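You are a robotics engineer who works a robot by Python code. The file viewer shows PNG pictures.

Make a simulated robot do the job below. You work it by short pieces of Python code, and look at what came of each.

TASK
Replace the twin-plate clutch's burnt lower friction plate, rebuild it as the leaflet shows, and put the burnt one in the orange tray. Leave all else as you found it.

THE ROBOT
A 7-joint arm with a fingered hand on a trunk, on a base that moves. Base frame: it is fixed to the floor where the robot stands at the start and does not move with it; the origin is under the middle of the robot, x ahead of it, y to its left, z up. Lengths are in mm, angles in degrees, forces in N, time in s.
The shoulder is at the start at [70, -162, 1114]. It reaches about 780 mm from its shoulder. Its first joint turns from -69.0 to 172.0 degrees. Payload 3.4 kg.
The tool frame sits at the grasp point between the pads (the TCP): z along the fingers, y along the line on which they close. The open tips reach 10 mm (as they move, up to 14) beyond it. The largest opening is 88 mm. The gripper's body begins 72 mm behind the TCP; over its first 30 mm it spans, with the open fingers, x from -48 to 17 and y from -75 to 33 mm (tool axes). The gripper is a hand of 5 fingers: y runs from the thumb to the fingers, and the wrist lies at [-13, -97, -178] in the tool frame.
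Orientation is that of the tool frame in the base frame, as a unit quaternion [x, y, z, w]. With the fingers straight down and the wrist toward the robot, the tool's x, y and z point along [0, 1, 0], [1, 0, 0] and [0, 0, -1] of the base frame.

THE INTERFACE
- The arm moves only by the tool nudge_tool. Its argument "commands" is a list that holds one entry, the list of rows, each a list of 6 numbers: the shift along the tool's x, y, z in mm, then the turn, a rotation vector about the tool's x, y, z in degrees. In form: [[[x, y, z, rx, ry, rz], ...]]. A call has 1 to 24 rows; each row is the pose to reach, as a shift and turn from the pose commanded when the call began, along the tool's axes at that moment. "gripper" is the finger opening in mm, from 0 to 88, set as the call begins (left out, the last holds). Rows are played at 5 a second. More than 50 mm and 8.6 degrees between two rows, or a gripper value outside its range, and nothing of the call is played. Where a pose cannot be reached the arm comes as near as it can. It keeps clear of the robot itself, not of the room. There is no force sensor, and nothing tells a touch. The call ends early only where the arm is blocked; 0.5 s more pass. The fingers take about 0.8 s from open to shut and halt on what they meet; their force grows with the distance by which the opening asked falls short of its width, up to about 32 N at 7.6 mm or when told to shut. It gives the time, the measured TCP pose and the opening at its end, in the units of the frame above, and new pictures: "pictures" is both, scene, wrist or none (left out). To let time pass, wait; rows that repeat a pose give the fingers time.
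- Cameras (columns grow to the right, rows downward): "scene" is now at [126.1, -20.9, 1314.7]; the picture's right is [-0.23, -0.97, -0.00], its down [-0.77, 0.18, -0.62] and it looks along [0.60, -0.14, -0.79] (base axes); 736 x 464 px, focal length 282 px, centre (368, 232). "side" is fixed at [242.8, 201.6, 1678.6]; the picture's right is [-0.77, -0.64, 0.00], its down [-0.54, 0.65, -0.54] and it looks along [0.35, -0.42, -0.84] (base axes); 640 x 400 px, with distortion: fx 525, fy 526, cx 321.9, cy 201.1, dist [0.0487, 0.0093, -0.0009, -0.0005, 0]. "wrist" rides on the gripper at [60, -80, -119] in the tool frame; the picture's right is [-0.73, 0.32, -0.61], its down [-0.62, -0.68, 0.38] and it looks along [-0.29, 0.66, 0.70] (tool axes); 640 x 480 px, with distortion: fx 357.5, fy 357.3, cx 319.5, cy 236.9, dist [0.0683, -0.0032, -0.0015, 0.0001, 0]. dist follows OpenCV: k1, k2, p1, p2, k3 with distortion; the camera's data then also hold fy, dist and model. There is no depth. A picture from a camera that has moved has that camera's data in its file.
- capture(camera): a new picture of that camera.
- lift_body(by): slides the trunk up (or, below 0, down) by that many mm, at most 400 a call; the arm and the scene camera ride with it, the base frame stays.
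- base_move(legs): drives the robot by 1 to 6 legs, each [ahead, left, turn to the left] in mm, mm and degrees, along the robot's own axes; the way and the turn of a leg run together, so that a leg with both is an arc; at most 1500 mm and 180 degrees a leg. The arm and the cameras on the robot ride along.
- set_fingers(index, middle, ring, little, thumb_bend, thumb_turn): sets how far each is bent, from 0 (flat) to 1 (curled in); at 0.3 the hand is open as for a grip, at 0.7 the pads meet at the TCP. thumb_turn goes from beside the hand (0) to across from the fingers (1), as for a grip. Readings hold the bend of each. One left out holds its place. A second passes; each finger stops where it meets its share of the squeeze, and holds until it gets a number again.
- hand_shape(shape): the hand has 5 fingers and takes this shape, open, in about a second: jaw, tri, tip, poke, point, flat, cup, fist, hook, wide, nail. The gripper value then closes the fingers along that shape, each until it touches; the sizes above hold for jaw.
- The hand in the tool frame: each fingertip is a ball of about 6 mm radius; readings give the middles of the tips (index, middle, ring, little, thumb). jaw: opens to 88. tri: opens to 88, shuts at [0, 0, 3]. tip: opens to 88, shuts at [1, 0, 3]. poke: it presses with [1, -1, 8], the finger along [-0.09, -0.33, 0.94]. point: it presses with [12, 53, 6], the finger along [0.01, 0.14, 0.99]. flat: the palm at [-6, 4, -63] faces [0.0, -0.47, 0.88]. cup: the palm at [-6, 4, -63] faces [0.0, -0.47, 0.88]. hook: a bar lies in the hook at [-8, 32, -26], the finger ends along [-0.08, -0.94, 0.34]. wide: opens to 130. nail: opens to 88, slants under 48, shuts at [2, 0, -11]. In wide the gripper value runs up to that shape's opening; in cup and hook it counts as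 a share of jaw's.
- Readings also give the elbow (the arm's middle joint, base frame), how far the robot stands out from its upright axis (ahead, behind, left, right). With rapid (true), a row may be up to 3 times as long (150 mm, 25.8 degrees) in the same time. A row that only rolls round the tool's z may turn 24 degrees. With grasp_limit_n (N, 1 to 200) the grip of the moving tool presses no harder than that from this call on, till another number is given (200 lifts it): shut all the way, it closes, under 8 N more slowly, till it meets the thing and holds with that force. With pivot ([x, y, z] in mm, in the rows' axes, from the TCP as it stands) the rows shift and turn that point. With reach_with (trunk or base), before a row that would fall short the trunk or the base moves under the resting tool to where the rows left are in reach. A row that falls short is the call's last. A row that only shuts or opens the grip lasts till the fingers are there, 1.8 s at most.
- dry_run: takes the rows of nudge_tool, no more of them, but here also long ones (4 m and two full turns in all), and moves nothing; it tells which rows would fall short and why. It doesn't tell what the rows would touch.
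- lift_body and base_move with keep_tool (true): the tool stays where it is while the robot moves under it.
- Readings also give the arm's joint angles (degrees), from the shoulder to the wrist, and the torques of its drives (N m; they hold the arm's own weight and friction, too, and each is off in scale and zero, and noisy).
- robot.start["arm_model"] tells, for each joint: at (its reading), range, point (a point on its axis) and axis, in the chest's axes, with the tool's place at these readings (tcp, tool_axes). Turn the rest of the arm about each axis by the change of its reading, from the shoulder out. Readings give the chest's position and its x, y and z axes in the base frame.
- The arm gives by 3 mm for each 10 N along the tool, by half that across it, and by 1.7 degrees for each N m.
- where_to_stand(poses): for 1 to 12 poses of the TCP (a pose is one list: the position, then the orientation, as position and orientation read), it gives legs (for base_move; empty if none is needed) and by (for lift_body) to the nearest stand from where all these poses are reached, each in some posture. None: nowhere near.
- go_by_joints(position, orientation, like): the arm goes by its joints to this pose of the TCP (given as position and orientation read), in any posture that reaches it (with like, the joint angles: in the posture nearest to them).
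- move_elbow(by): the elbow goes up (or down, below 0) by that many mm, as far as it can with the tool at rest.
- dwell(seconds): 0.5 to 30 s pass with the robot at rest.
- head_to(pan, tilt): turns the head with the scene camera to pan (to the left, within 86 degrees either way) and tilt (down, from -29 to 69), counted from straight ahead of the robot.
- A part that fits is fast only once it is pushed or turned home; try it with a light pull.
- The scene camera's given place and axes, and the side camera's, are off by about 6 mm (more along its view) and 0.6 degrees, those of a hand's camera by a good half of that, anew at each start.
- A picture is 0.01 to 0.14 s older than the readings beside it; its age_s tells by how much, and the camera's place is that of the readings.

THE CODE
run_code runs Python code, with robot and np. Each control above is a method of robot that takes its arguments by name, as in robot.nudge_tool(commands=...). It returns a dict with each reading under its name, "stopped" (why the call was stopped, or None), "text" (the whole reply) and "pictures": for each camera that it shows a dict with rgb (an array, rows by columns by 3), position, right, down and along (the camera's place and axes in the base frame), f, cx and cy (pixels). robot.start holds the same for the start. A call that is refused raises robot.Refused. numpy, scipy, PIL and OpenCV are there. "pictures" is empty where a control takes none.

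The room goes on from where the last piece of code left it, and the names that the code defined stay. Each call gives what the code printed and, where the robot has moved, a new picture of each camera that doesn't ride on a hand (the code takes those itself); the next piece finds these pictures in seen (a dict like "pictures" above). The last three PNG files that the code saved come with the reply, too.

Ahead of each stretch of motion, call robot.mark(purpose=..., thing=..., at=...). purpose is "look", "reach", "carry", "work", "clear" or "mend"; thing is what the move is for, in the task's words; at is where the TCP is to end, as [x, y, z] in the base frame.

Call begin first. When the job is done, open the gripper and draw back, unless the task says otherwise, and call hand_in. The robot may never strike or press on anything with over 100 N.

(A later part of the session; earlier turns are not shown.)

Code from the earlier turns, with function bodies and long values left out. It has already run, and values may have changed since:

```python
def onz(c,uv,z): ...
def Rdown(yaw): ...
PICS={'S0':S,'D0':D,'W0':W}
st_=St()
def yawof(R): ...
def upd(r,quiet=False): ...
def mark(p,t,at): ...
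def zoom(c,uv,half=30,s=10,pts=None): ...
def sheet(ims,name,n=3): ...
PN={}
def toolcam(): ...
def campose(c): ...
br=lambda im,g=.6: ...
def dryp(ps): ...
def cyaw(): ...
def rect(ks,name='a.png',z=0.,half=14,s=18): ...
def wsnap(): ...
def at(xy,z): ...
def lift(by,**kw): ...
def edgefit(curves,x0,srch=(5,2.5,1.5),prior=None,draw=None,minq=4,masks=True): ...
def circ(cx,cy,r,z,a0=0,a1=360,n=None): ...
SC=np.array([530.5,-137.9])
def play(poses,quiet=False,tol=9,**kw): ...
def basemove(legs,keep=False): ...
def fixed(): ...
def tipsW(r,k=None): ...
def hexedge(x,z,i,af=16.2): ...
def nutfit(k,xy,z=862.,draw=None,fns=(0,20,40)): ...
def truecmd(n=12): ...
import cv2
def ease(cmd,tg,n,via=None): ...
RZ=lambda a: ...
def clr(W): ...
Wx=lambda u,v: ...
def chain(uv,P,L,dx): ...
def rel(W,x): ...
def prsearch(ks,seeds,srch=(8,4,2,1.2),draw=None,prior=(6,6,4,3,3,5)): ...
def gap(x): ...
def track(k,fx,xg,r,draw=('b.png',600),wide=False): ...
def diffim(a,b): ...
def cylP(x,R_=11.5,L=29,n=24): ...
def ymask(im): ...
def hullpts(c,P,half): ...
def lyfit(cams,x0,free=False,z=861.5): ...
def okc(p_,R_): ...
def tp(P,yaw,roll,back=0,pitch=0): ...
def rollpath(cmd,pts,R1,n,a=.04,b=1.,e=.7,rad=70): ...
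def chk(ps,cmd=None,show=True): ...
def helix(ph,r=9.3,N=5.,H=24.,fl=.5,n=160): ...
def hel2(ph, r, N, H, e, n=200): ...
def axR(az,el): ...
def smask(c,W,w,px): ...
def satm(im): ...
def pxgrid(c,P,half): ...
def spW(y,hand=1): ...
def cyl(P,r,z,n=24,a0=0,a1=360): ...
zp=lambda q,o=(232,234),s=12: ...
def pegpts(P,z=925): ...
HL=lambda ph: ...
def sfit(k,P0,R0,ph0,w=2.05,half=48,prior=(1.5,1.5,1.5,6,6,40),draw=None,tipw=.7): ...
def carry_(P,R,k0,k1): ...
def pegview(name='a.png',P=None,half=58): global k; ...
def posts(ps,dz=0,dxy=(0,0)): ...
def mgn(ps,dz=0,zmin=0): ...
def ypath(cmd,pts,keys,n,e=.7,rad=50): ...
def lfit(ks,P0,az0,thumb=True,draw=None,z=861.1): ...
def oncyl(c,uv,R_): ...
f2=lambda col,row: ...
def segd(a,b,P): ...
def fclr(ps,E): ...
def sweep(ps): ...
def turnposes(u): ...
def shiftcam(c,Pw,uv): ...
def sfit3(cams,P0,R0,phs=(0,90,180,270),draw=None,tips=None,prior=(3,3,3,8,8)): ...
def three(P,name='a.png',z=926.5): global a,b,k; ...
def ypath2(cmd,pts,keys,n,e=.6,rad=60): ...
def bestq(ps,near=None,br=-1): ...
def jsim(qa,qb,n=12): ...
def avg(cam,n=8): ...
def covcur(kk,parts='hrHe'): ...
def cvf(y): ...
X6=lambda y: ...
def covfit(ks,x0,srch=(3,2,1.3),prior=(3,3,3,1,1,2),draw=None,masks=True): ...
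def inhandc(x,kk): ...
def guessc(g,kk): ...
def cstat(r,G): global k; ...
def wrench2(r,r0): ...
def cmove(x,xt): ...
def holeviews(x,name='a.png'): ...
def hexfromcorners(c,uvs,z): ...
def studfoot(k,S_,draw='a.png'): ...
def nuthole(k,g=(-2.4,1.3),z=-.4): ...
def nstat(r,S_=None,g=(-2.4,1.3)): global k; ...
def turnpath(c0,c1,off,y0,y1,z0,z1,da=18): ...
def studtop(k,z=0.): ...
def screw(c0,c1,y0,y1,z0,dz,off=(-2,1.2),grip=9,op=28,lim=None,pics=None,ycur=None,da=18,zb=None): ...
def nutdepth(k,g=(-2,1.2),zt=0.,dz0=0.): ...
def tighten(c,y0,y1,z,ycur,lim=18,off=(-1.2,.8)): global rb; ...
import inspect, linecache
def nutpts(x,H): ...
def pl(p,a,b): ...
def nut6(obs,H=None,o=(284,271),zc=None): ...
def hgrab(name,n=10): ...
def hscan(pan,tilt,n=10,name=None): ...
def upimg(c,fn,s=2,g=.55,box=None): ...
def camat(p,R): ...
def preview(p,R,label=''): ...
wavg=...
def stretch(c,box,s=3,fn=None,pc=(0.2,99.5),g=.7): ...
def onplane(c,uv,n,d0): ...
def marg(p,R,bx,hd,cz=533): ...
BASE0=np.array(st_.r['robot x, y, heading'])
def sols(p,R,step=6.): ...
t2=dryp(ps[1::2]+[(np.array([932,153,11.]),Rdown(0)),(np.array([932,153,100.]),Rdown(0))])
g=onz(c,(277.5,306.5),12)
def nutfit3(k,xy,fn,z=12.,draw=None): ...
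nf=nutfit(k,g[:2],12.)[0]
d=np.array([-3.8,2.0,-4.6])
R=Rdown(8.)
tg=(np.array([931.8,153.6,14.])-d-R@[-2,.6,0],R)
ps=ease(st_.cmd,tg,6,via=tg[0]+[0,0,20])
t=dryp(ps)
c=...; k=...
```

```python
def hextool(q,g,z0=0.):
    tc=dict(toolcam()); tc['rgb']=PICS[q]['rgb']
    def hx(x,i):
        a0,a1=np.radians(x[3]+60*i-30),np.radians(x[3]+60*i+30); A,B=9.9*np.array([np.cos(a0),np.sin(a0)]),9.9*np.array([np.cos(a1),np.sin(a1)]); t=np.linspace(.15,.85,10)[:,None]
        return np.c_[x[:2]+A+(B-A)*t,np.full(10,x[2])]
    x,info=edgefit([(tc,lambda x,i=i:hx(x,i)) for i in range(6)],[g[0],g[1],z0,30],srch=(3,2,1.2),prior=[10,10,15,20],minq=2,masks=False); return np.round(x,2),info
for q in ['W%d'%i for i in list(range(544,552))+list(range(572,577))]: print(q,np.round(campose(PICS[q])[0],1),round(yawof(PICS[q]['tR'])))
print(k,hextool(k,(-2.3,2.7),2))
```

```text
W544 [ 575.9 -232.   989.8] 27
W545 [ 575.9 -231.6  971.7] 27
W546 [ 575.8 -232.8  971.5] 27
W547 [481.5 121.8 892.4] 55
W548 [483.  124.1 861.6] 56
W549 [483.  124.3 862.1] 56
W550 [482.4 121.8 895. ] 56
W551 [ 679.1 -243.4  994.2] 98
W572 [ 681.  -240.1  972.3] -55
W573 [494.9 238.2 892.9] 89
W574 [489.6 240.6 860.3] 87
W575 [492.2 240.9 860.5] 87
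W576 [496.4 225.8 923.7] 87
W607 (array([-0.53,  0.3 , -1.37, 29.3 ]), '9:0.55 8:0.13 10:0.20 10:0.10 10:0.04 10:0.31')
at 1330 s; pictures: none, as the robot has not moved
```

```python
for q,g in (('W548',(0,0)),('W574',(-2,2)),('W574',(-2,0)),('W549',(-2,1)),('W575',(-2,1))): print(q,hextool(q,g,-1),'TCP z',round(campose(PICS[q])[0][2],1))
rect(['W548','W574',k],'a.png',z=-1,half=22,s=12)
```

```text
W548 (array([ 0.61, -1.57, -2.73, 30.35]), '10:0.20 10:0.11 10:0.21 10:0.13 10:0.23 10:0.21') TCP z 861.6
W574 (array([-1.02,  3.24, -0.2 , 25.26]), '3:0.50 5:0.17 7:0.23 6:0.31 8:0.29 7:0.09') TCP z 860.3
W574 (array([-3.36,  0.34,  0.06, 27.42]), '10:0.11 10:0.06 10:0.24 10:0.11 8:0.35 10:0.28') TCP z 860.3
W549 (array([-1.9 ,  0.34, -1.77, 41.62]), '8:0.23 10:0.21 7:0.11 1:0.50 4:0.40 10:0.19') TCP z 862.1
W575 (array([-4.13,  3.69,  1.03, 39.12]), '8:0.33 9:0.24 10:0.41 1:0.23 4:0.20 10:0.23') TCP z 860.5
at 1330 s; pictures: a.png
```

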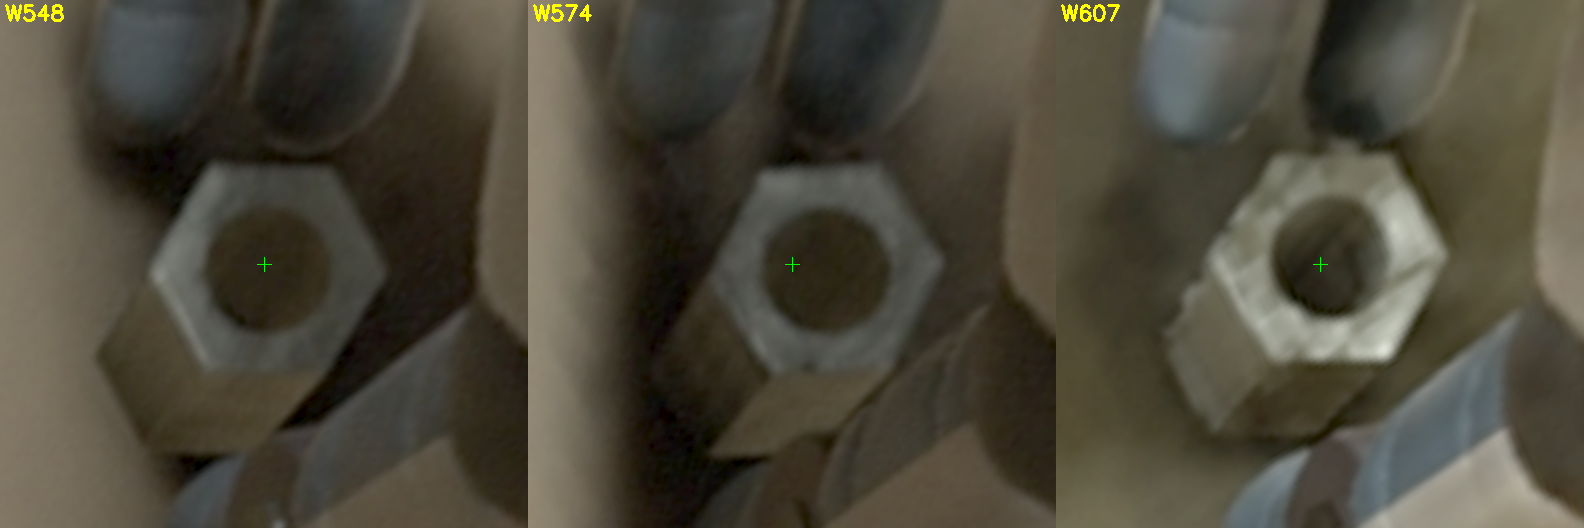

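```python
p,R=st_.cmd; tg=(p+R@[-.4,1.2,1.7],R)
r=play([tg]*2,quiet=True); rb=r
r=play([tg]*3,gripper=9,grasp_limit_n=9); k0=wavg(12); print(r['fingertips'],campose(PICS[k0])[0])
PICS[k0]['rgb']=np.clip(PICS[k0]['avg']*2.2,0,255).astype('u1')
print(nuthole(k0)); rect(['W549','W575',k0],'a.png',z=-1,half=18,s=14)
```

```text
t=1332.0 p [931.1 154.9  10.9] yaw 8.8 z-ax [-1.21 -0.17] gap 13.5 q [38.3, 60.5, -102.0, 40.1, 45.6, -9.8, 95.7]  
   err [-4.87  1.63 -6.  ] [-0.17  1.21  0.76]
[[7.4, 11.0, 1.8], [-7.8, 12.1, 2.8], [-21.1, -4.8, -52.2], [-30.0, -6.9, -57.0], [1.2, -11.6, 2.5]] [930.02 155.09  11.49]
(array([-2.02,  1.04,  4.89]), '59:0.22')
at 1332 s; pictures: scene, side, a.png
```

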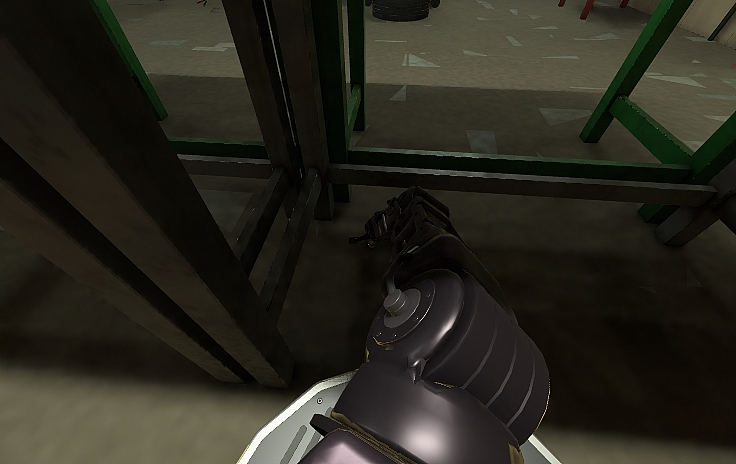

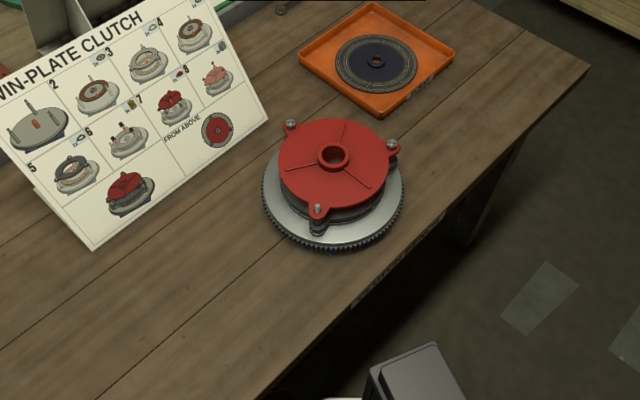

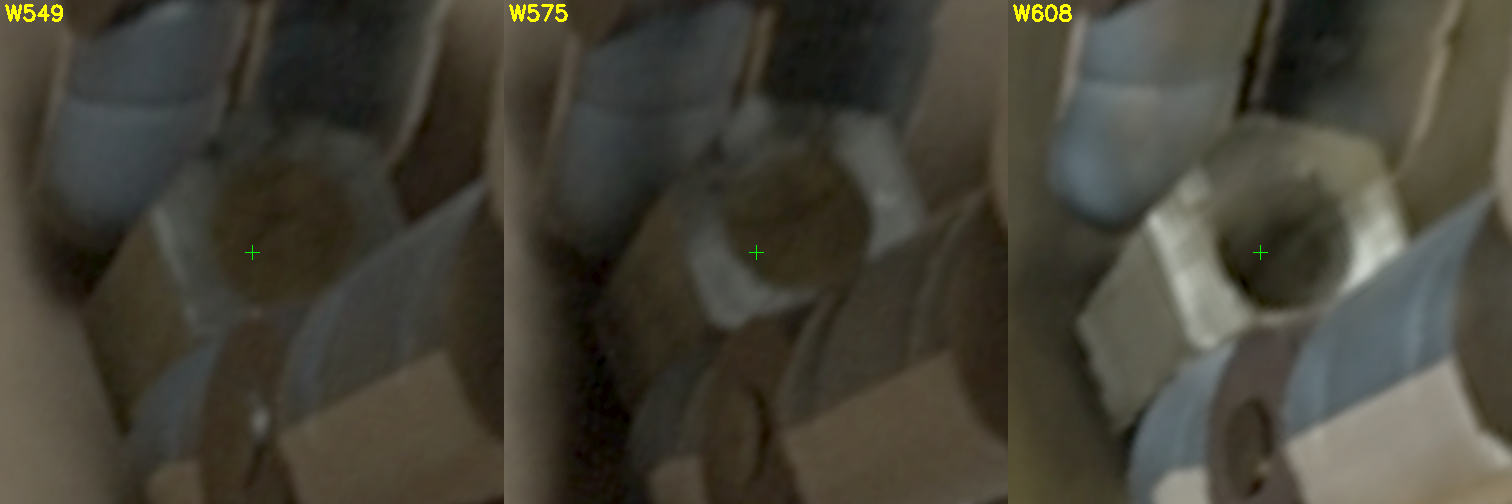

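```python
p,R=st_.cmd; mark('carry','third nut',at(SC,977))
ps=[(p+[-dx,0,dz],R) for dx,dz in ((0,4),(0,12),(1,24),(4,40),(8,55))]; t=dryp(ps); print(t)
if t.startswith('every'):
    r=play(ps); k=wavg(12); print(r['fingertips'],campose(PICS[k])[0])
    PICS[k]['rgb']=np.clip(PICS[k]['avg']*2.2,0,255).astype('u1')
    print(nuthole(k)); rect([k0,k],'a.png',z=-1,half=18,s=16)
```

```text
every row is in reach
fingertips at the last pose, as now bent (base frame): [[934.0, 164.0, 65.0], [937.0, 149.0, 64.0], [922.0, 134.0, 119.0], [924.0, 125.0, 124.0], [912.0, 155.0, 65.0]]
t=1333.5 p [923.7 155.3  67.2] yaw 8.7 z-ax [-1.21 -0.17] gap 12.7 q [45.4, 74.3, -100.9, 63.4, 35.4, -20.8, 101.3]  
   err [-4.27  2.03 -4.7 ] [-0.17  1.21  0.67]
[[6.5, 10.0, 2.2], [-7.8, 12.1, 2.8], [-21.4, -4.6, -54.7], [-30.8, -4.0, -60.0], [0.2, -12.3, 2.4]] [922.99 155.68  66.71]
(array([-2.59,  1.15,  5.47]), '51:0.36')
at 1334 s; pictures: scene, side, a.png
```

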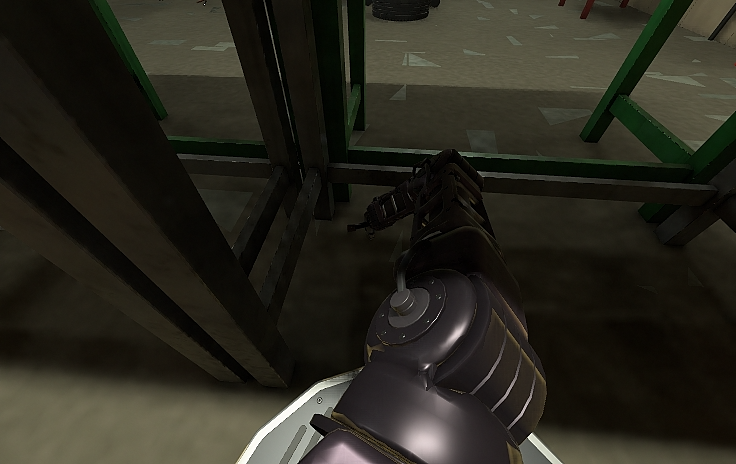

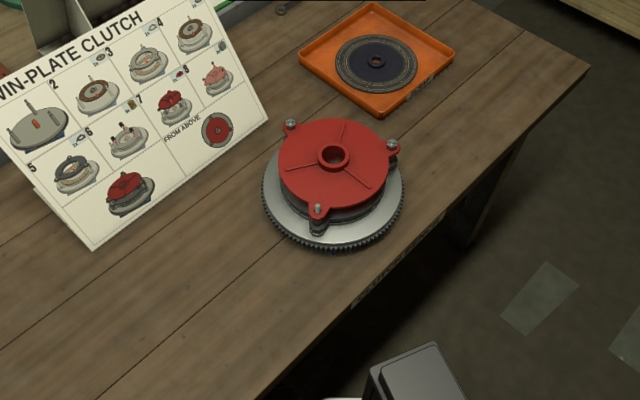

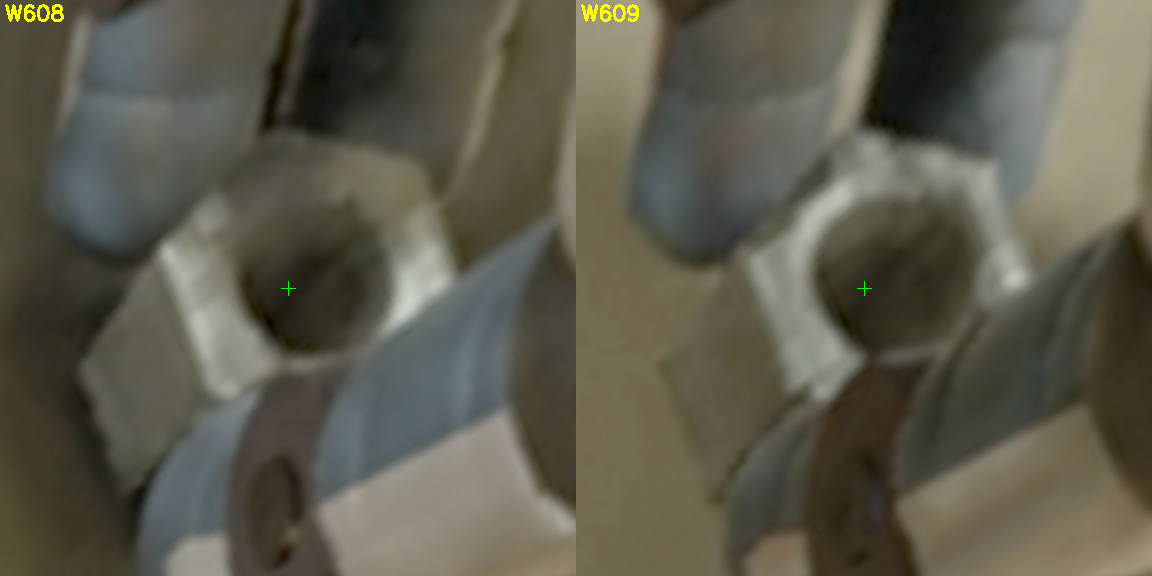

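```python
ps=ypath2(st_.cmd,[(810,95,200),(673,27,198)],[(0,8,0,0),(.3,16,0,14),(.65,82,0,18),(1,174.4,0,0)],30,e=.45); print(chk(ps,show=False)); t=dryp(ps[:6]+ps[7::2]); print(t)
if t.startswith('every') and chk(ps,show=False)[1]<8.55:
    r=play(ps[:15],quiet=True); r=play(ps[15:]); k=wavg(8); print(r['fingertips'],r['elbow'],r['stands out'])
    PICS[k]['rgb']=np.clip(PICS[k]['avg']*2.,0,255).astype('u1')
    print(nuthole(k)); rect(['W609',k],'a.png',z=-1,half=18,s=16)
```

```text
[24.1  7.5]
every row is in reach
fingertips at the last pose, as now bent (base frame): [[662.0, 21.0, 196.0], [661.0, 36.0, 195.0], [680.0, 47.0, 253.0], [680.0, 58.0, 258.0], [685.0, 26.0, 196.0]]
t=1340.5 p [673.1  27.6 198.6] yaw 175.2 z-ax [-1.22 -0.03] gap 12.0 q [64.0, 109.5, -108.4, 101.6, 123.7, -72.4, -139.8]  
   err [0.1 0.6 0.6] [-0.02  1.22  0.82]
[[6.3, 9.8, 3.1], [-7.8, 12.1, 2.8], [-21.7, -4.4, -55.7], [-30.8, -4.0, -60.0], [-1.4, -11.9, 1.9]] [637.9, -101.3, 553.2] [261.0, 261.0, 261.0, 580.0]
(array([-2.55,  0.86,  4.96]), '60:0.32')
at 1341 s; pictures: scene, side, a.png
```

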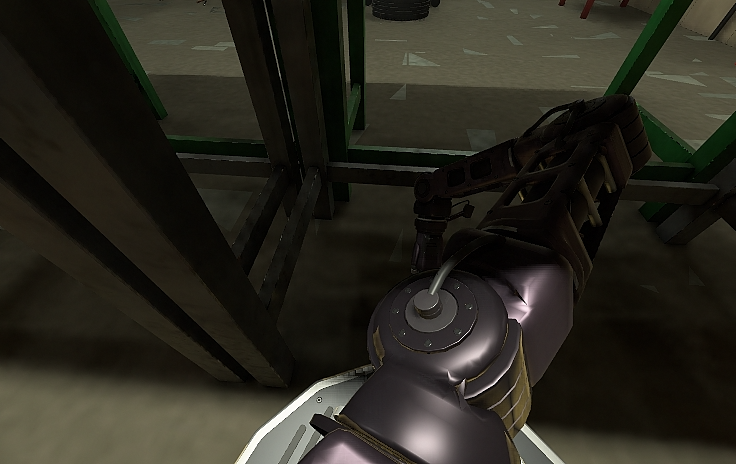

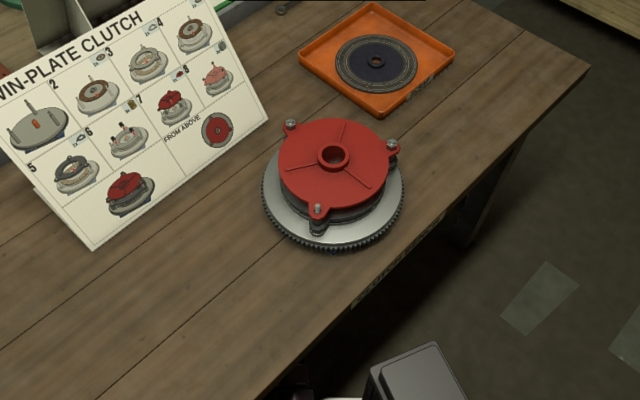

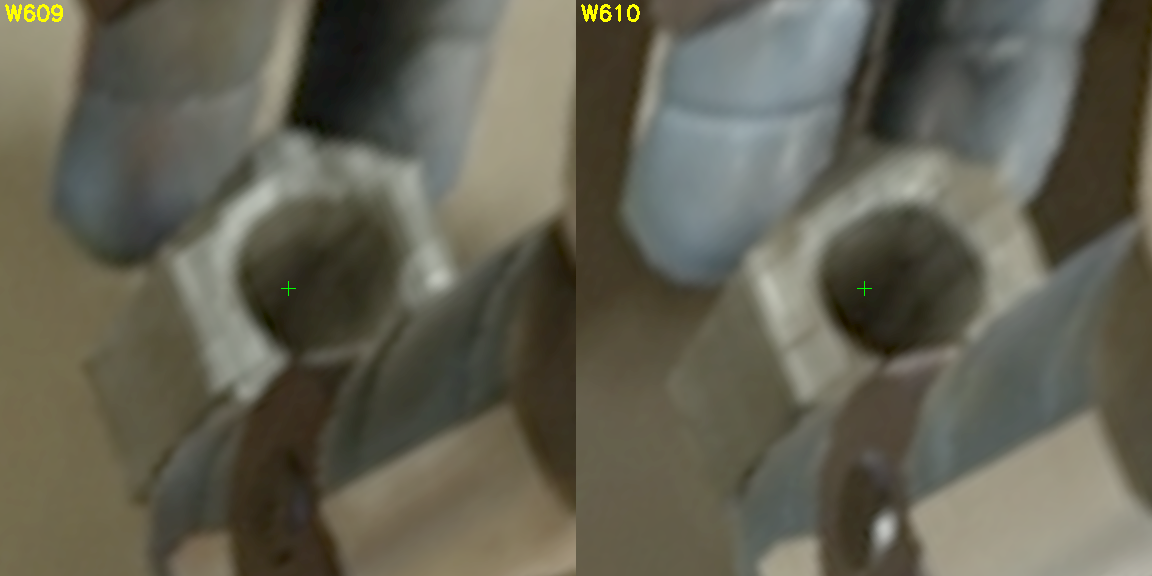

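```python
bx=np.array(st_.r['robot x, y, heading']); dl=RZ(-bx[2])@np.r_[BASE0[:2]-bx[:2],0]; print(dl)
r=basemove([[float(dl[0]),float(dl[1]),0],[0,0,float(-bx[2])]]); print(r['stands out'],r['elbow'],r['fingertips'],r['stopped'])
k=wsnap(); print(nuthole(k)); rect(['W610',k],'a.png',z=-1,half=18,s=12)
```

```text
[-212.24   18.53    0.  ]
t=1344.8 p [ 231.3 -502.7  199.6] yaw 111.1 z-ax [-0.55  1.06] gap 12.0 q [64.1, 109.4, -108.5, 101.5, 123.7, -72.3, -139.8]  
   base [115.6 -65.3  -1.7] err [2.8  0.45 1.6 ]
[261.0, 261.0, 261.0, 580.0] [101.9, -527.4, 554.5] [[6.3, 9.8, 3.1], [-7.8, 12.1, 2.8], [-21.7, -4.4, -55.7], [-30.8, -4.0, -60.0], [-1.4, -11.9, 1.9]] None
(array([-3.09,  0.78,  4.96]), '55:0.48')
at 1345 s; pictures: scene, side, a.png
```

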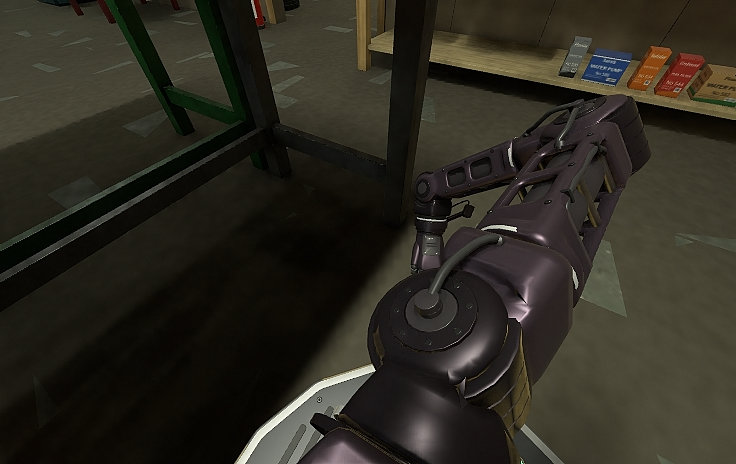

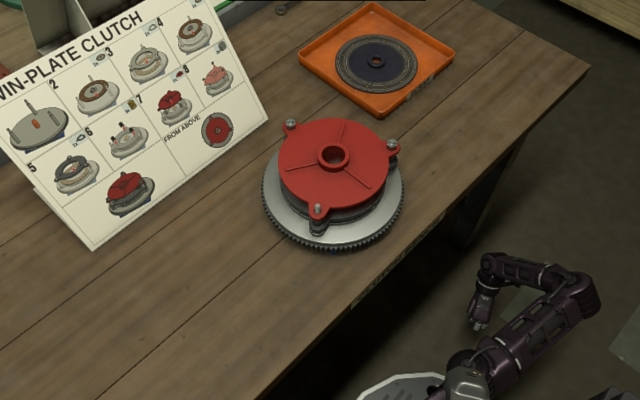

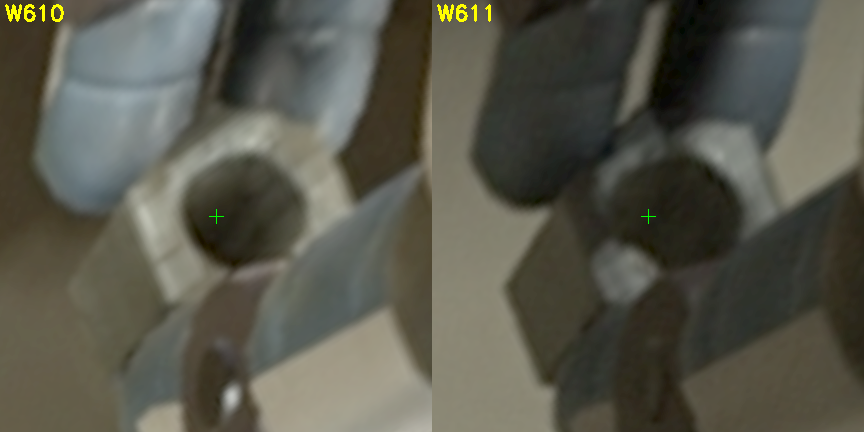

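```python
lift(400); r=lift(297); print(r['fingertips'])
upd(robot.head_to(pan=-10,tilt=55),True)
st_.cmd=truecmd(30)[:2]; print(st_.cmd[0],cyaw())
k=wsnap(); print(nuthole(k)); rect(['W611',k],'a.png',z=-1,half=18,s=12)
a,b=fixed(); print(PN.get(a))
for y_ in (170,150,130,110,60,0,-30,-50,-70): print(y_,marg(at(SC,975),Rdown(y_),st_.r['robot x, y, heading'][:2],st_.r['robot x, y, heading'][2],st_.r['chest position'][2])[0])
```

```text
t=1350.1 p [ 230.8 -500.8  596.7] yaw 111.1 z-ax [-0.66  1.04] gap 12.0 q [64.1, 109.4, -108.6, 101.6, 123.6, -72.2, -139.7]  
   err [ 2.3   2.35 -1.3 ] [115.0, -65.2, 929.1]
t=1354.2 p [ 230.4 -503.5  894.1] yaw 111.1 z-ax [-0.66  1.04] gap 12.0 q [64.3, 109.4, -108.8, 101.6, 123.6, -72.1, -139.7]  
   err [ 1.9  -0.35 -0.9 ] [115.0, -66.8, 1226.9]
[[6.3, 9.8, 3.1], [-7.8, 12.1, 2.8], [-21.7, -4.4, -55.7], [-30.8, -4.0, -60.0], [-1.4, -11.9, 1.9]]
[ 232.08 -501.24  894.64] 111.19279952386222
(array([-2.78,  0.91,  4.8 ]), '52:0.41')
[-0.22  0.06  0.08 -0.   -0.01 -0.01]
170 (7, [109, 14, -138, 85, 152, -74, -135], [474, -291, 1305])
150 (14, [107, 23, -133, 89, 150, -67, -118], [465, -334, 1293])
130 (21, [101, 33, -122, 95, 140, -60, -95], [447, -383, 1266])
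110 (30, [97, 41, -115, 103, 128, -51, -71], [424, -419, 1245])
60 (20, [104, 48, -124, 124, 68, -30, 25], [398, -445, 1266])
0 (9, [114, 26, -136, 135, 40, -66, 125], [449, -350, 1323])
-30 (8, [117, 11, -137, 130, 61, -73, 151], [463, -276, 1347])
-50 (8, [118, 5, -137, 123, 78, -73, 162], [464, -240, 1354])
-70 (4, [121, -3, -141, 114, 97, -69, 168], [458, -202, 1366])
at 1356 s; pictures: scene, side, a.png
```

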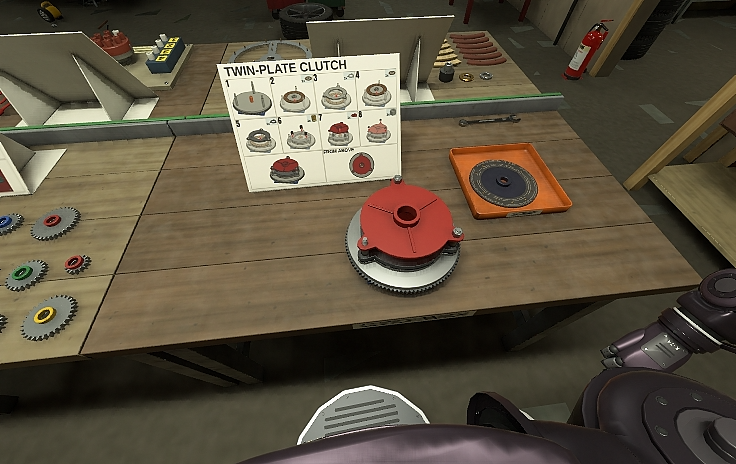

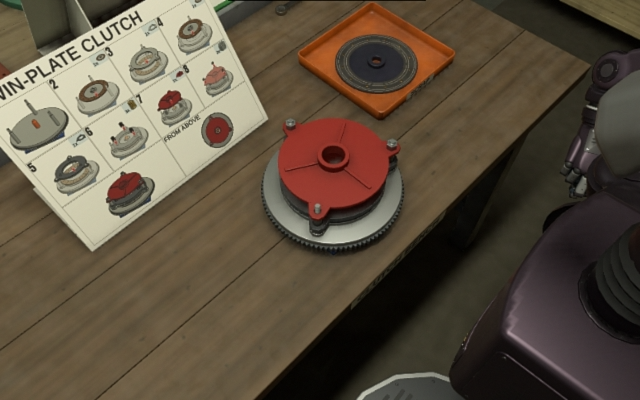

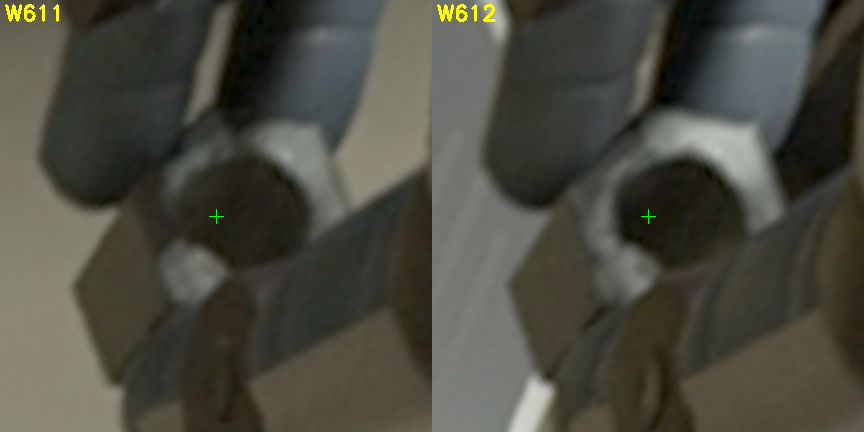

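```python
bx=st_.r['robot x, y, heading']
for cz in (1227,1280,1330): print(cz,[ (y_,marg(at(SC,975),Rdown(y_),bx[:2],bx[2],cz)[0][0]) for y_ in (160,140,110,60,20,0,-20,-40)])
YC=140.; NH=np.array([-2.6,.9,-.6]); tg=(at(SC,994)-Rdown(YC)@np.r_[NH[:2],0],Rdown(YC))
ps=ypath2(st_.cmd,[(370,-470,960),(470,-280,1015),tg[0]+[-5,-12,16],tg[0]],[(0,111.2,0),(.3,108,0),(.9,YC,0),(1,YC,0)],22,e=.7,rad=70)
print(chk(ps)); print(dryp(ps)); print(dryp(ps[1::2]+[(at(SC,976),Rdown(YC))]+turnpath(SC,SC,np.array([-2,1.2]),YC,YC-180,976,975,30)))
```

```text
1227 [(160, 10), (140, 17), (110, 30), (60, 20), (20, 9), (0, 9), (-20, 9), (-40, 9)]
1280 [(160, 12), (140, 20), (110, 33), (60, 24), (20, 14), (0, 11), (-20, 7), (-40, 6)]
1330 [(160, 14), (140, 21), (110, 33), (60, 30), (20, 20), (0, 11), (-20, 5), (-40, 4)]
[ 241. -499.  899.] 10 1.2 cam [ 213. -595. 1018.] stud 287 zmin 895
[ 254. -496.  905.] 14 0.7 cam [ 225. -592. 1024.] stud 275 zmin 902
[ 270. -493.  913.] 19 0.7 cam [ 240. -588. 1032.] stud 259 zmin 909
[ 290. -488.  922.] 23 0.6 cam [ 259. -583. 1041.] stud 241 zmin 919
[ 313. -483.  933.] 26 0.4 cam [ 281. -577. 1052.] stud 221 zmin 930
[ 338. -474.  945.] 29 0.2 cam [ 305. -568. 1064.] stud 199 zmin 942
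[ 362. -459.  957.] 31 0.0 cam [ 330. -553. 1076.] stud 174 zmin 954
[ 384. -437.  968.] 33 0.6 cam [ 352. -532. 1087.] stud 147 zmin 965
[ 401. -412.  977.] 32 2.2 cam [ 373. -508. 1096.] stud 122 zmin 974
[ 414. -386.  984.] 30 3.2 cam [ 392. -484. 1103.] stud 100 zmin 981
[ 427. -362.  991.] 29 3.8 cam [ 411. -460. 1110.] stud 80 zmin 988
[ 439. -338.  998.] 27 4.0 cam [ 431. -438. 1117.] stud 66 zmin 995
[ 451. -315. 1004.] 27 4.1 cam [ 450. -415. 1123.] stud 50 zmin 1001
[ 463. -291. 1008.] 26 3.9 cam [ 468. -391. 1127.] stud 44 zmin 1005
[ 474. -268. 1011.] 26 3.5 cam [ 486. -367. 1130.] stud 50 zmin 1008
[ 485. -244. 1013.] 26 3.0 cam [ 502. -343. 1132.] stud 65 zmin 1009
[ 495. -220. 1013.] 26 2.2 cam [ 516. -318. 1132.] stud 73 zmin 1009
[ 505. -197. 1012.] 25 1.2 cam [ 528. -295. 1131.] stud 51 zmin 1008
[ 514. -176. 1011.] 23 0.2 cam [ 537. -274. 1130.] stud 33 zmin 1008
[ 522. -159. 1009.] 19 0.0 cam [ 544. -256. 1128.] stud 21 zmin 1005
[ 527. -147. 1002.] 15 0.0 cam [ 549. -244. 1121.] stud 12 zmin 998
[ 530. -140.  994.] 10 0.0 cam [ 552. -238. 1113.] stud 7 zmin 991
[32.5  4.1]
would fall short: row 20, 21, 22 (row 20: joint 1, 2 at its end (1 is at the shoulder); short by 16.0 mm and 0.0 degrees; another posture of the arm reaches the last pose; with reach_with the robot looks for a place from which the rows are in reach)
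fingertips at the last pose, as now bent (base frame): [[519.0, -139.0, 990.0], [527.0, -127.0, 990.0], [548.0, -128.0, 1048.0], [554.0, -120.0, 1053.0], [541.0, -150.0, 991.0]]
would fall short: row 10, 11, 12, 13, 15, 17, 18 (row 10: joint 1, 2 at its end (1 is at the shoulder); short by 15.0 mm and 0.0 degrees; another posture of the arm reaches the last pose; with reach_with the robot looks for a place from which the rows are in reach)
fingertips at the last pose, as now bent (base frame): [[543.0, -138.0, 971.0], [536.0, -150.0, 971.0], [516.0, -150.0, 1029.0], [509.0, -157.0, 1034.0], [522.0, -128.0, 972.0]]
at 1356 s; pictures: scene, side
```

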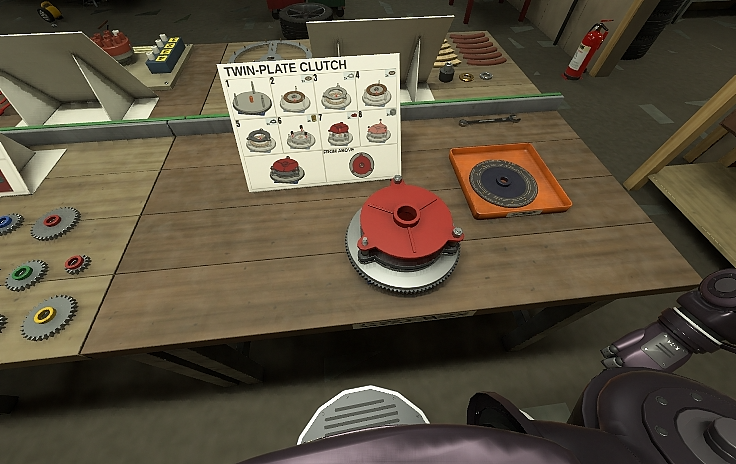

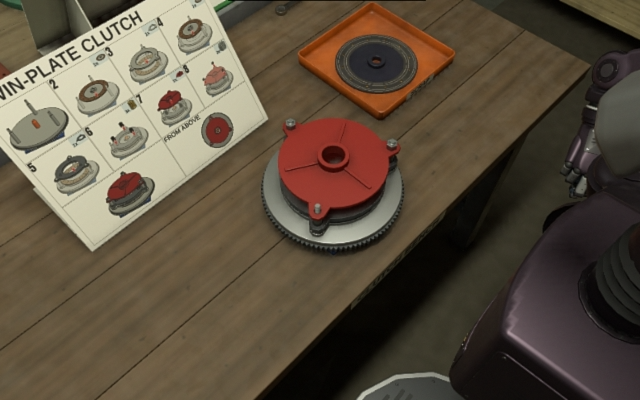

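```python
def tryp(vias,ky,YC,n=22):
    tg=(at(SC,994)-Rdown(YC)@np.r_[NH[:2],0],Rdown(YC))
    ps=ypath2(st_.cmd,list(vias)+[tg[0]+[-5,-12,16],tg[0]],ky,n,e=.6,rad=70); m=chk(ps,show=False)
    t=dryp(ps).split('\n')[0][:110]; t2=dryp(ps[1::2]+[(at(SC,976),Rdown(YC))]+turnpath(SC,SC,np.array([-2,1.2]),YC,YC-180,976,975,22.5)+[(at(SC,976),Rdown(YC-90)),(at(SC,976),Rdown(YC))]).split('\n')[0][:110]
    print(vias,ky,m,'\n    ',t,'\n    ',t2); return ps
tryp([(370,-470,960),(470,-280,1015)],[(0,111.2,0),(.3,75,0),(.6,85,0),(.92,140,0),(1,140,0)],140)
tryp([(330,-450,1000),(470,-280,1020)],[(0,111.2,0),(.3,100,0),(.92,140,0),(1,140,0)],140)
tryp([(400,-500,1000),(520,-330,1020)],[(0,111.2,0),(.3,100,0),(.92,140,0),(1,140,0)],140)
tryp([(340,-420,950),(440,-280,1010)],[(0,111.2,0),(.3,80,0),(.92,130,0),(1,130,0)],130);
```

```text
[(370, -470, 960), (470, -280, 1015)] [(0, 111.2, 0), (0.3, 75, 0), (0.6, 85, 0), (0.92, 140, 0), (1, 140, 0)] [46.8  7.8] 
     every row is in reach 
     every row is in reach
[(330, -450, 1000), (470, -280, 1020)] [(0, 111.2, 0), (0.3, 100, 0), (0.92, 140, 0), (1, 140, 0)] [33.4  4.6] 
     every row is in reach 
     every row is in reach
[(400, -500, 1000), (520, -330, 1020)] [(0, 111.2, 0), (0.3, 100, 0), (0.92, 140, 0), (1, 140, 0)] [36.5  4.7] 
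     would fall short: row 20, 21, 22 (row 20: joint 1, 2 at its end (1 is at the shoulder); short by 13.0 mm and 0 
     would fall short: row 10, 11, 12, 13, 14, 16, 18, 19, 20, 21, 22 (row 10: joint 1, 2 at its end (1 is at the s
[(340, -420, 950), (440, -280, 1010)] [(0, 111.2, 0), (0.3, 80, 0), (0.92, 130, 0), (1, 130, 0)] [38.9  5.9] 
     every row is in reach 
     every row is in reach
at 1356 s; pictures: scene, side
```

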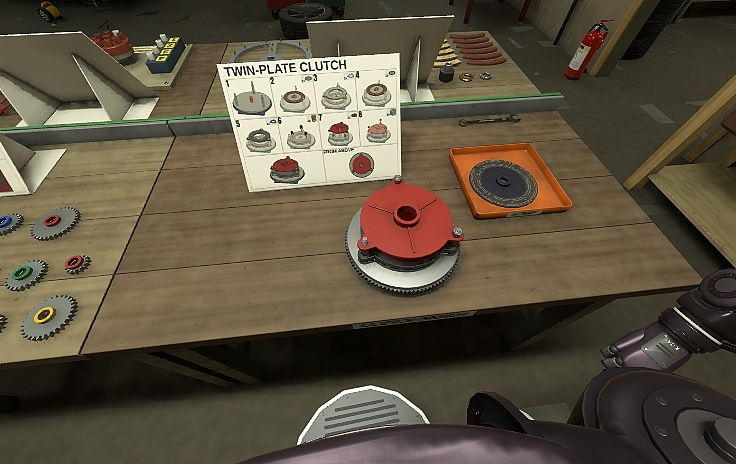

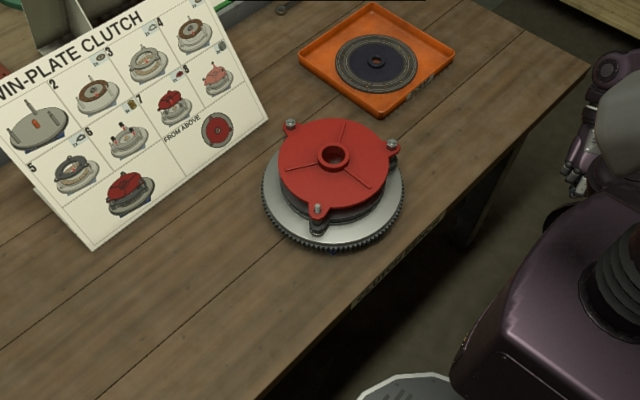

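```python
YC=140.
ps=tryp([(335,-440,975),(460,-280,1018)],[(0,111.2,0),(.3,90,0),(.92,140,0),(1,140,0)],140,24)
if dryp(ps).startswith('every'):
    mark('carry','third nut',at(SC,977)); r=play(ps); print(r['elbow'])
    k=nstat(r,g=(-2.7,.9)); Sx=studfoot(k,SC)
    c=PICS[k]; cv2.imwrite('b.png',br(c['rgb'],.7)[...,::-1])
```

```text
[(335, -440, 975), (460, -280, 1018)] [(0, 111.2, 0), (0.3, 90, 0), (0.92, 140, 0), (1, 140, 0)] [33.4  5.1] 
     every row is in reach 
     every row is in reach
t=1361.8 p [ 530.5 -140.4  991.8] yaw 139.8 z-ax [-0.26  0.01] gap 12.0 q [96.9, 33.5, -112.3, 92.7, 134.5, -71.7, -96.8]  
   err [ 0.98  0.07 -2.2 ] [ 0.01  0.26 -0.2 ]
[449.4, -383.5, 1250.9]
W613 TCP [ 531.2 -141.6  992.3] cmd [ 529.5 -140.5  994. ] hole [-2.8   0.96  5.36] 43:0.31 gap 12.0 F [ 5.05 17.42  8.86 -3.53  0.51  1.82]
cover [ 575.52 -231.74  960.47    0.32    0.22    0.18] 36:0.68 38:0.64 10:0.19 22:0.21 0 0 13:0.22 0
stud by cover [ 530.59 -137.3   960.47]
at 1362 s; pictures: scene, side, a.png, b.png
```

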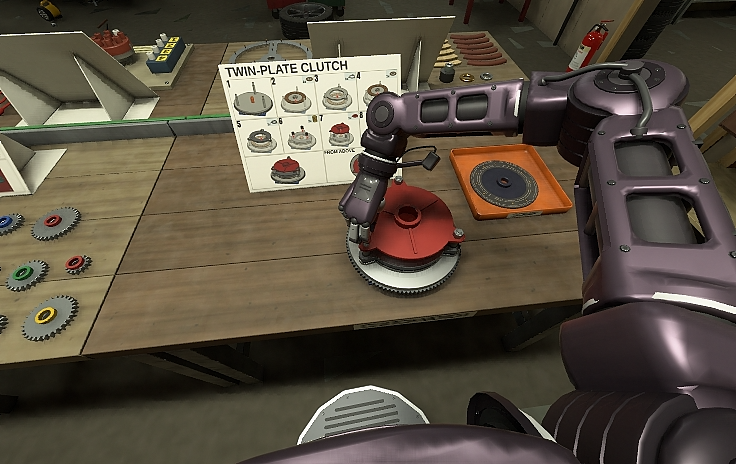

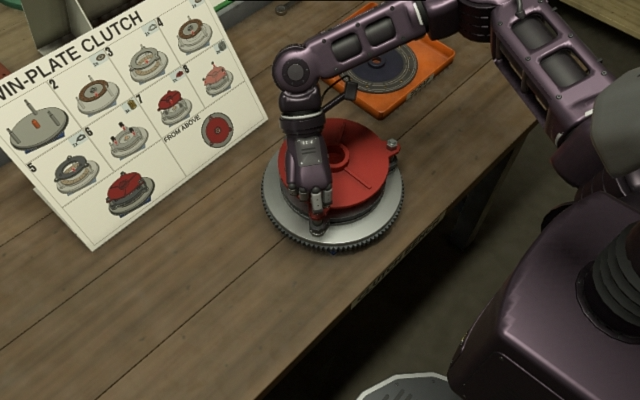

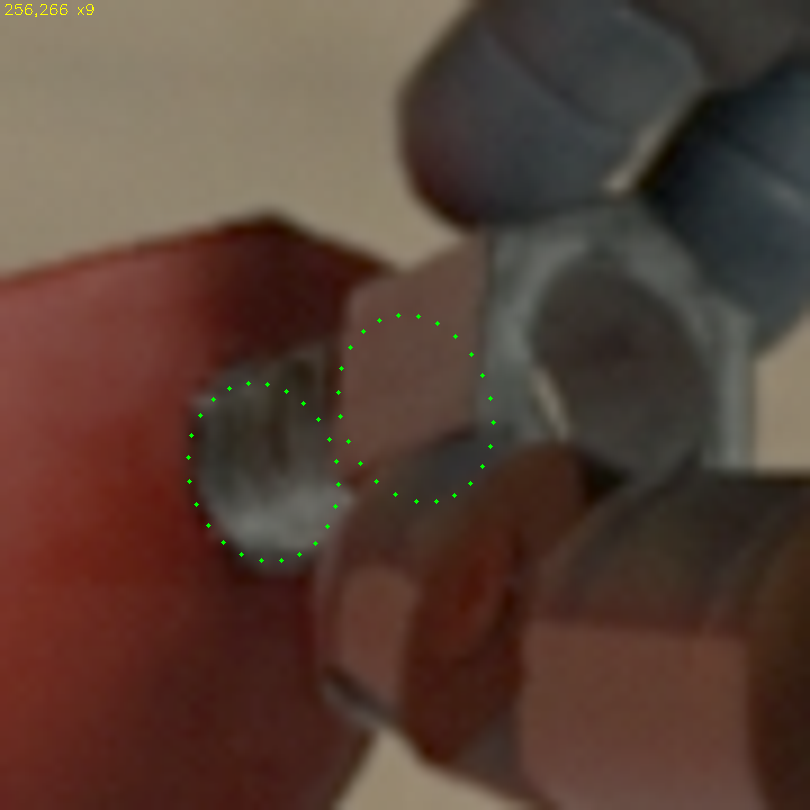

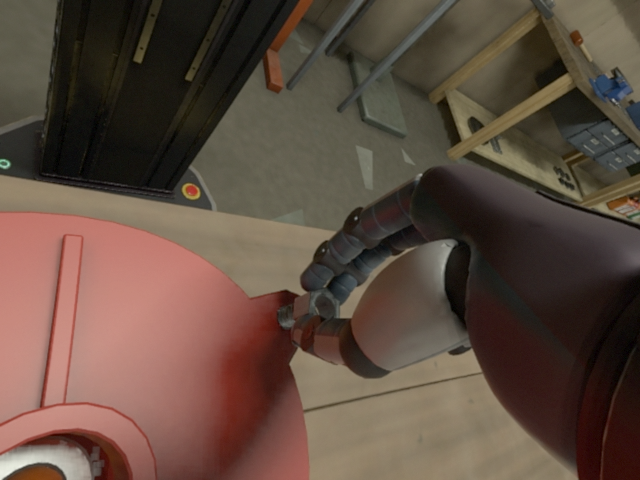

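```python
c=PICS[k]; c['avg']=avg('wrist',16); c['rgb']=np.clip(c['avg'],0,255).astype('u1')
pc_,Rp_=campose(c); print(pc_,'nut ctr',pc_+Rp_@np.array([-2.8,.96,-.4]))
sheet([zoom(dict(c,rgb=br(c['rgb'],.5)),(318,305),34,12),zoom(dict(c,rgb=br(c['rgb'],.5)),(292,315),24,17)],'a.png',2)
# the stud's foot arc and sides
def arc(x):
    v=x[:2]-np.array(c['position'][:2]); a0=np.degrees(np.arctan2(-v[1],-v[0])); return circ(x[0],x[1],5.0,960.47,a0-85,a0+85,24)
print(edgefit([(k,arc)],[530.6,-137.3],srch=(3,2,1.2),prior=[3,3],minq=2,masks=False))
```

```text
[ 531.42 -140.95  992.98] nut ctr [ 532.49 -138.19  993.38]
(array([ 529.88, -137.25]), '22:0.26')
at 1362 s; pictures: a.png
```

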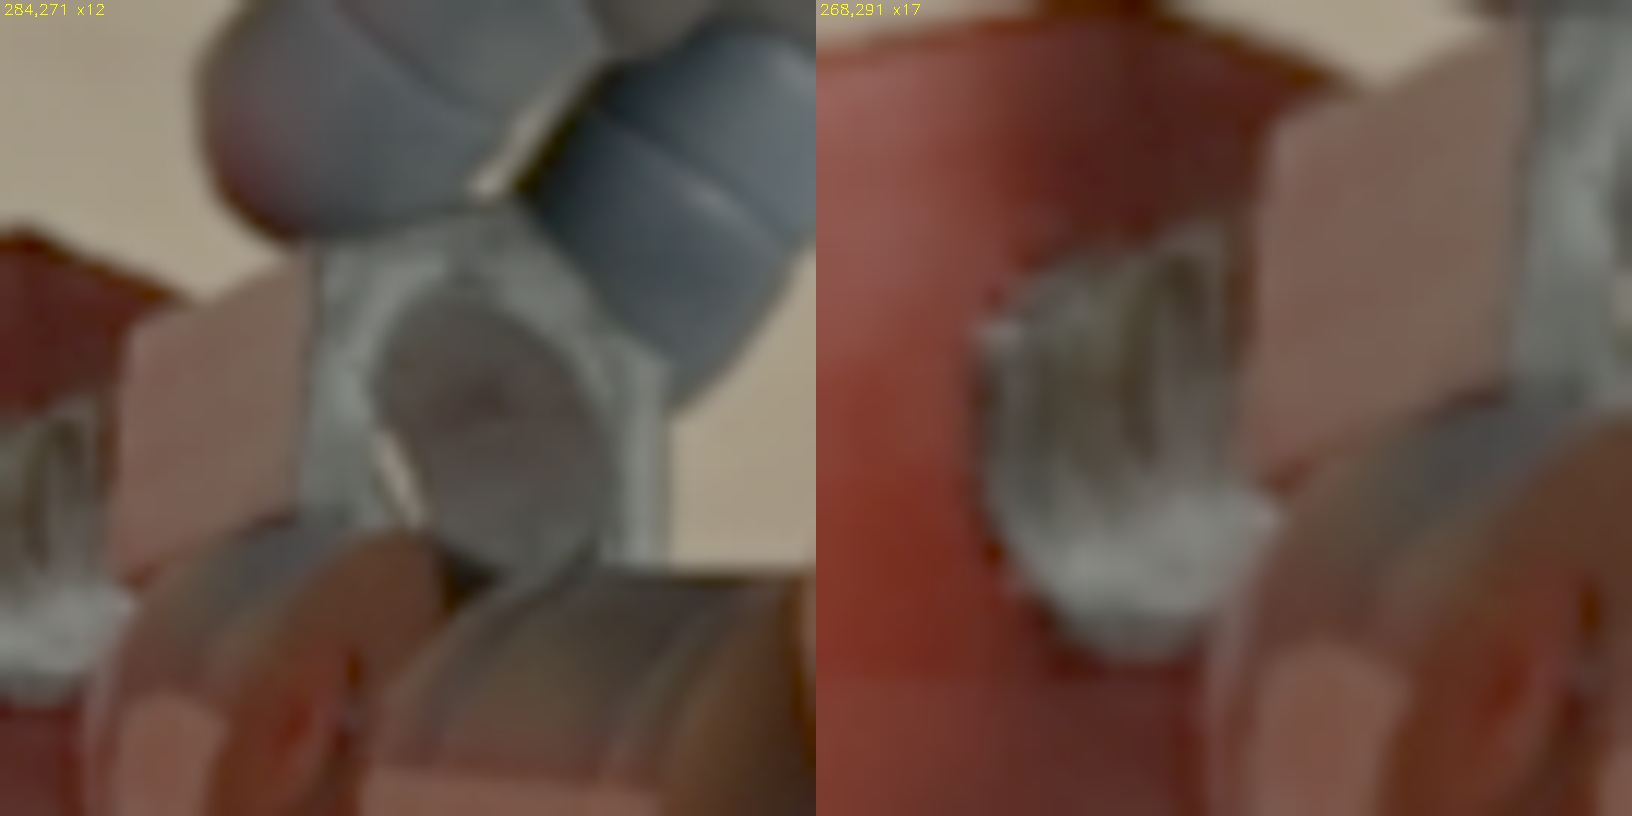

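```python
o3=dict(c1=(318,250),c0=(298,505),c2=(515,200),c3=(672,365),e=(668,555),b1=(128,335),be=(108,560))
x,f=nut6(o3,zc=-.8); T,B_,Rn=nutpts(x,x[6]); print(np.round(x,1),f); print('top',np.round(pc_+Rp_@T.mean(0),1),'bottom',np.round(pc_+Rp_@B_.mean(0),1))
```

```text
[-3.5  0.8  0.1 -1.1  0.2  9.4 12.5] [ 0.14  0.21 -0.48 -0.73  0.26  0.5   0.16  0.01  0.06  0.04 -0.16  0.02  0.26]
top [ 533.1 -137.8  992.9] bottom [ 532.8 -137.6  980.4]
at 1362 s; pictures: none, as the robot has not moved
```

```python
p,R=st_.cmd; r=play(ease(st_.cmd,(p+[-2.6,.6,-3.],R),3)); rb=r
k=wavg(12); c=PICS[k]; c['rgb']=np.clip(c['avg'],0,255).astype('u1'); pc_,Rp_=campose(c)
Sx=studfoot(k,SC); nh=nuthole(k,(-2.8,1))[0]; print(nh,'nut ctr',pc_+Rp_@np.array([nh[0]-.3,nh[1],-.4]))
def arc(x):
    v=x[:2]-np.array(c['position'][:2]); a0=np.degrees(np.arctan2(-v[1],-v[0])); return circ(x[0],x[1],5.0,Sx[2],a0-85,a0+85,24)
print(edgefit([(k,arc)],Sx[:2],srch=(3,2,1.2),prior=[3,3],minq=2,masks=False))
```

```text
t=1362.6 p [ 528.5 -141.5  989.6] yaw 139.7 z-ax [-0.2   0.16] gap 11.8 q [96.7, 33.7, -112.3, 93.4, 134.0, -71.2, -96.5]  
   err [ 1.58 -1.63 -1.4 ] [ 0.16  0.2  -0.31]
cover [ 574.83 -231.26  961.      0.2     0.13    0.1 ] 24:0.82 38:0.33 10:0.18 23:0.19 0 0 14:0.25 0
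stud by cover [ 530.02 -136.77  961.  ]
[-2.63  0.96  5.23] nut ctr [ 529.4  -138.1   990.84]
(array([ 529.17, -137.08]), '22:0.19')
at 1363 s; pictures: scene, side, a.png
```

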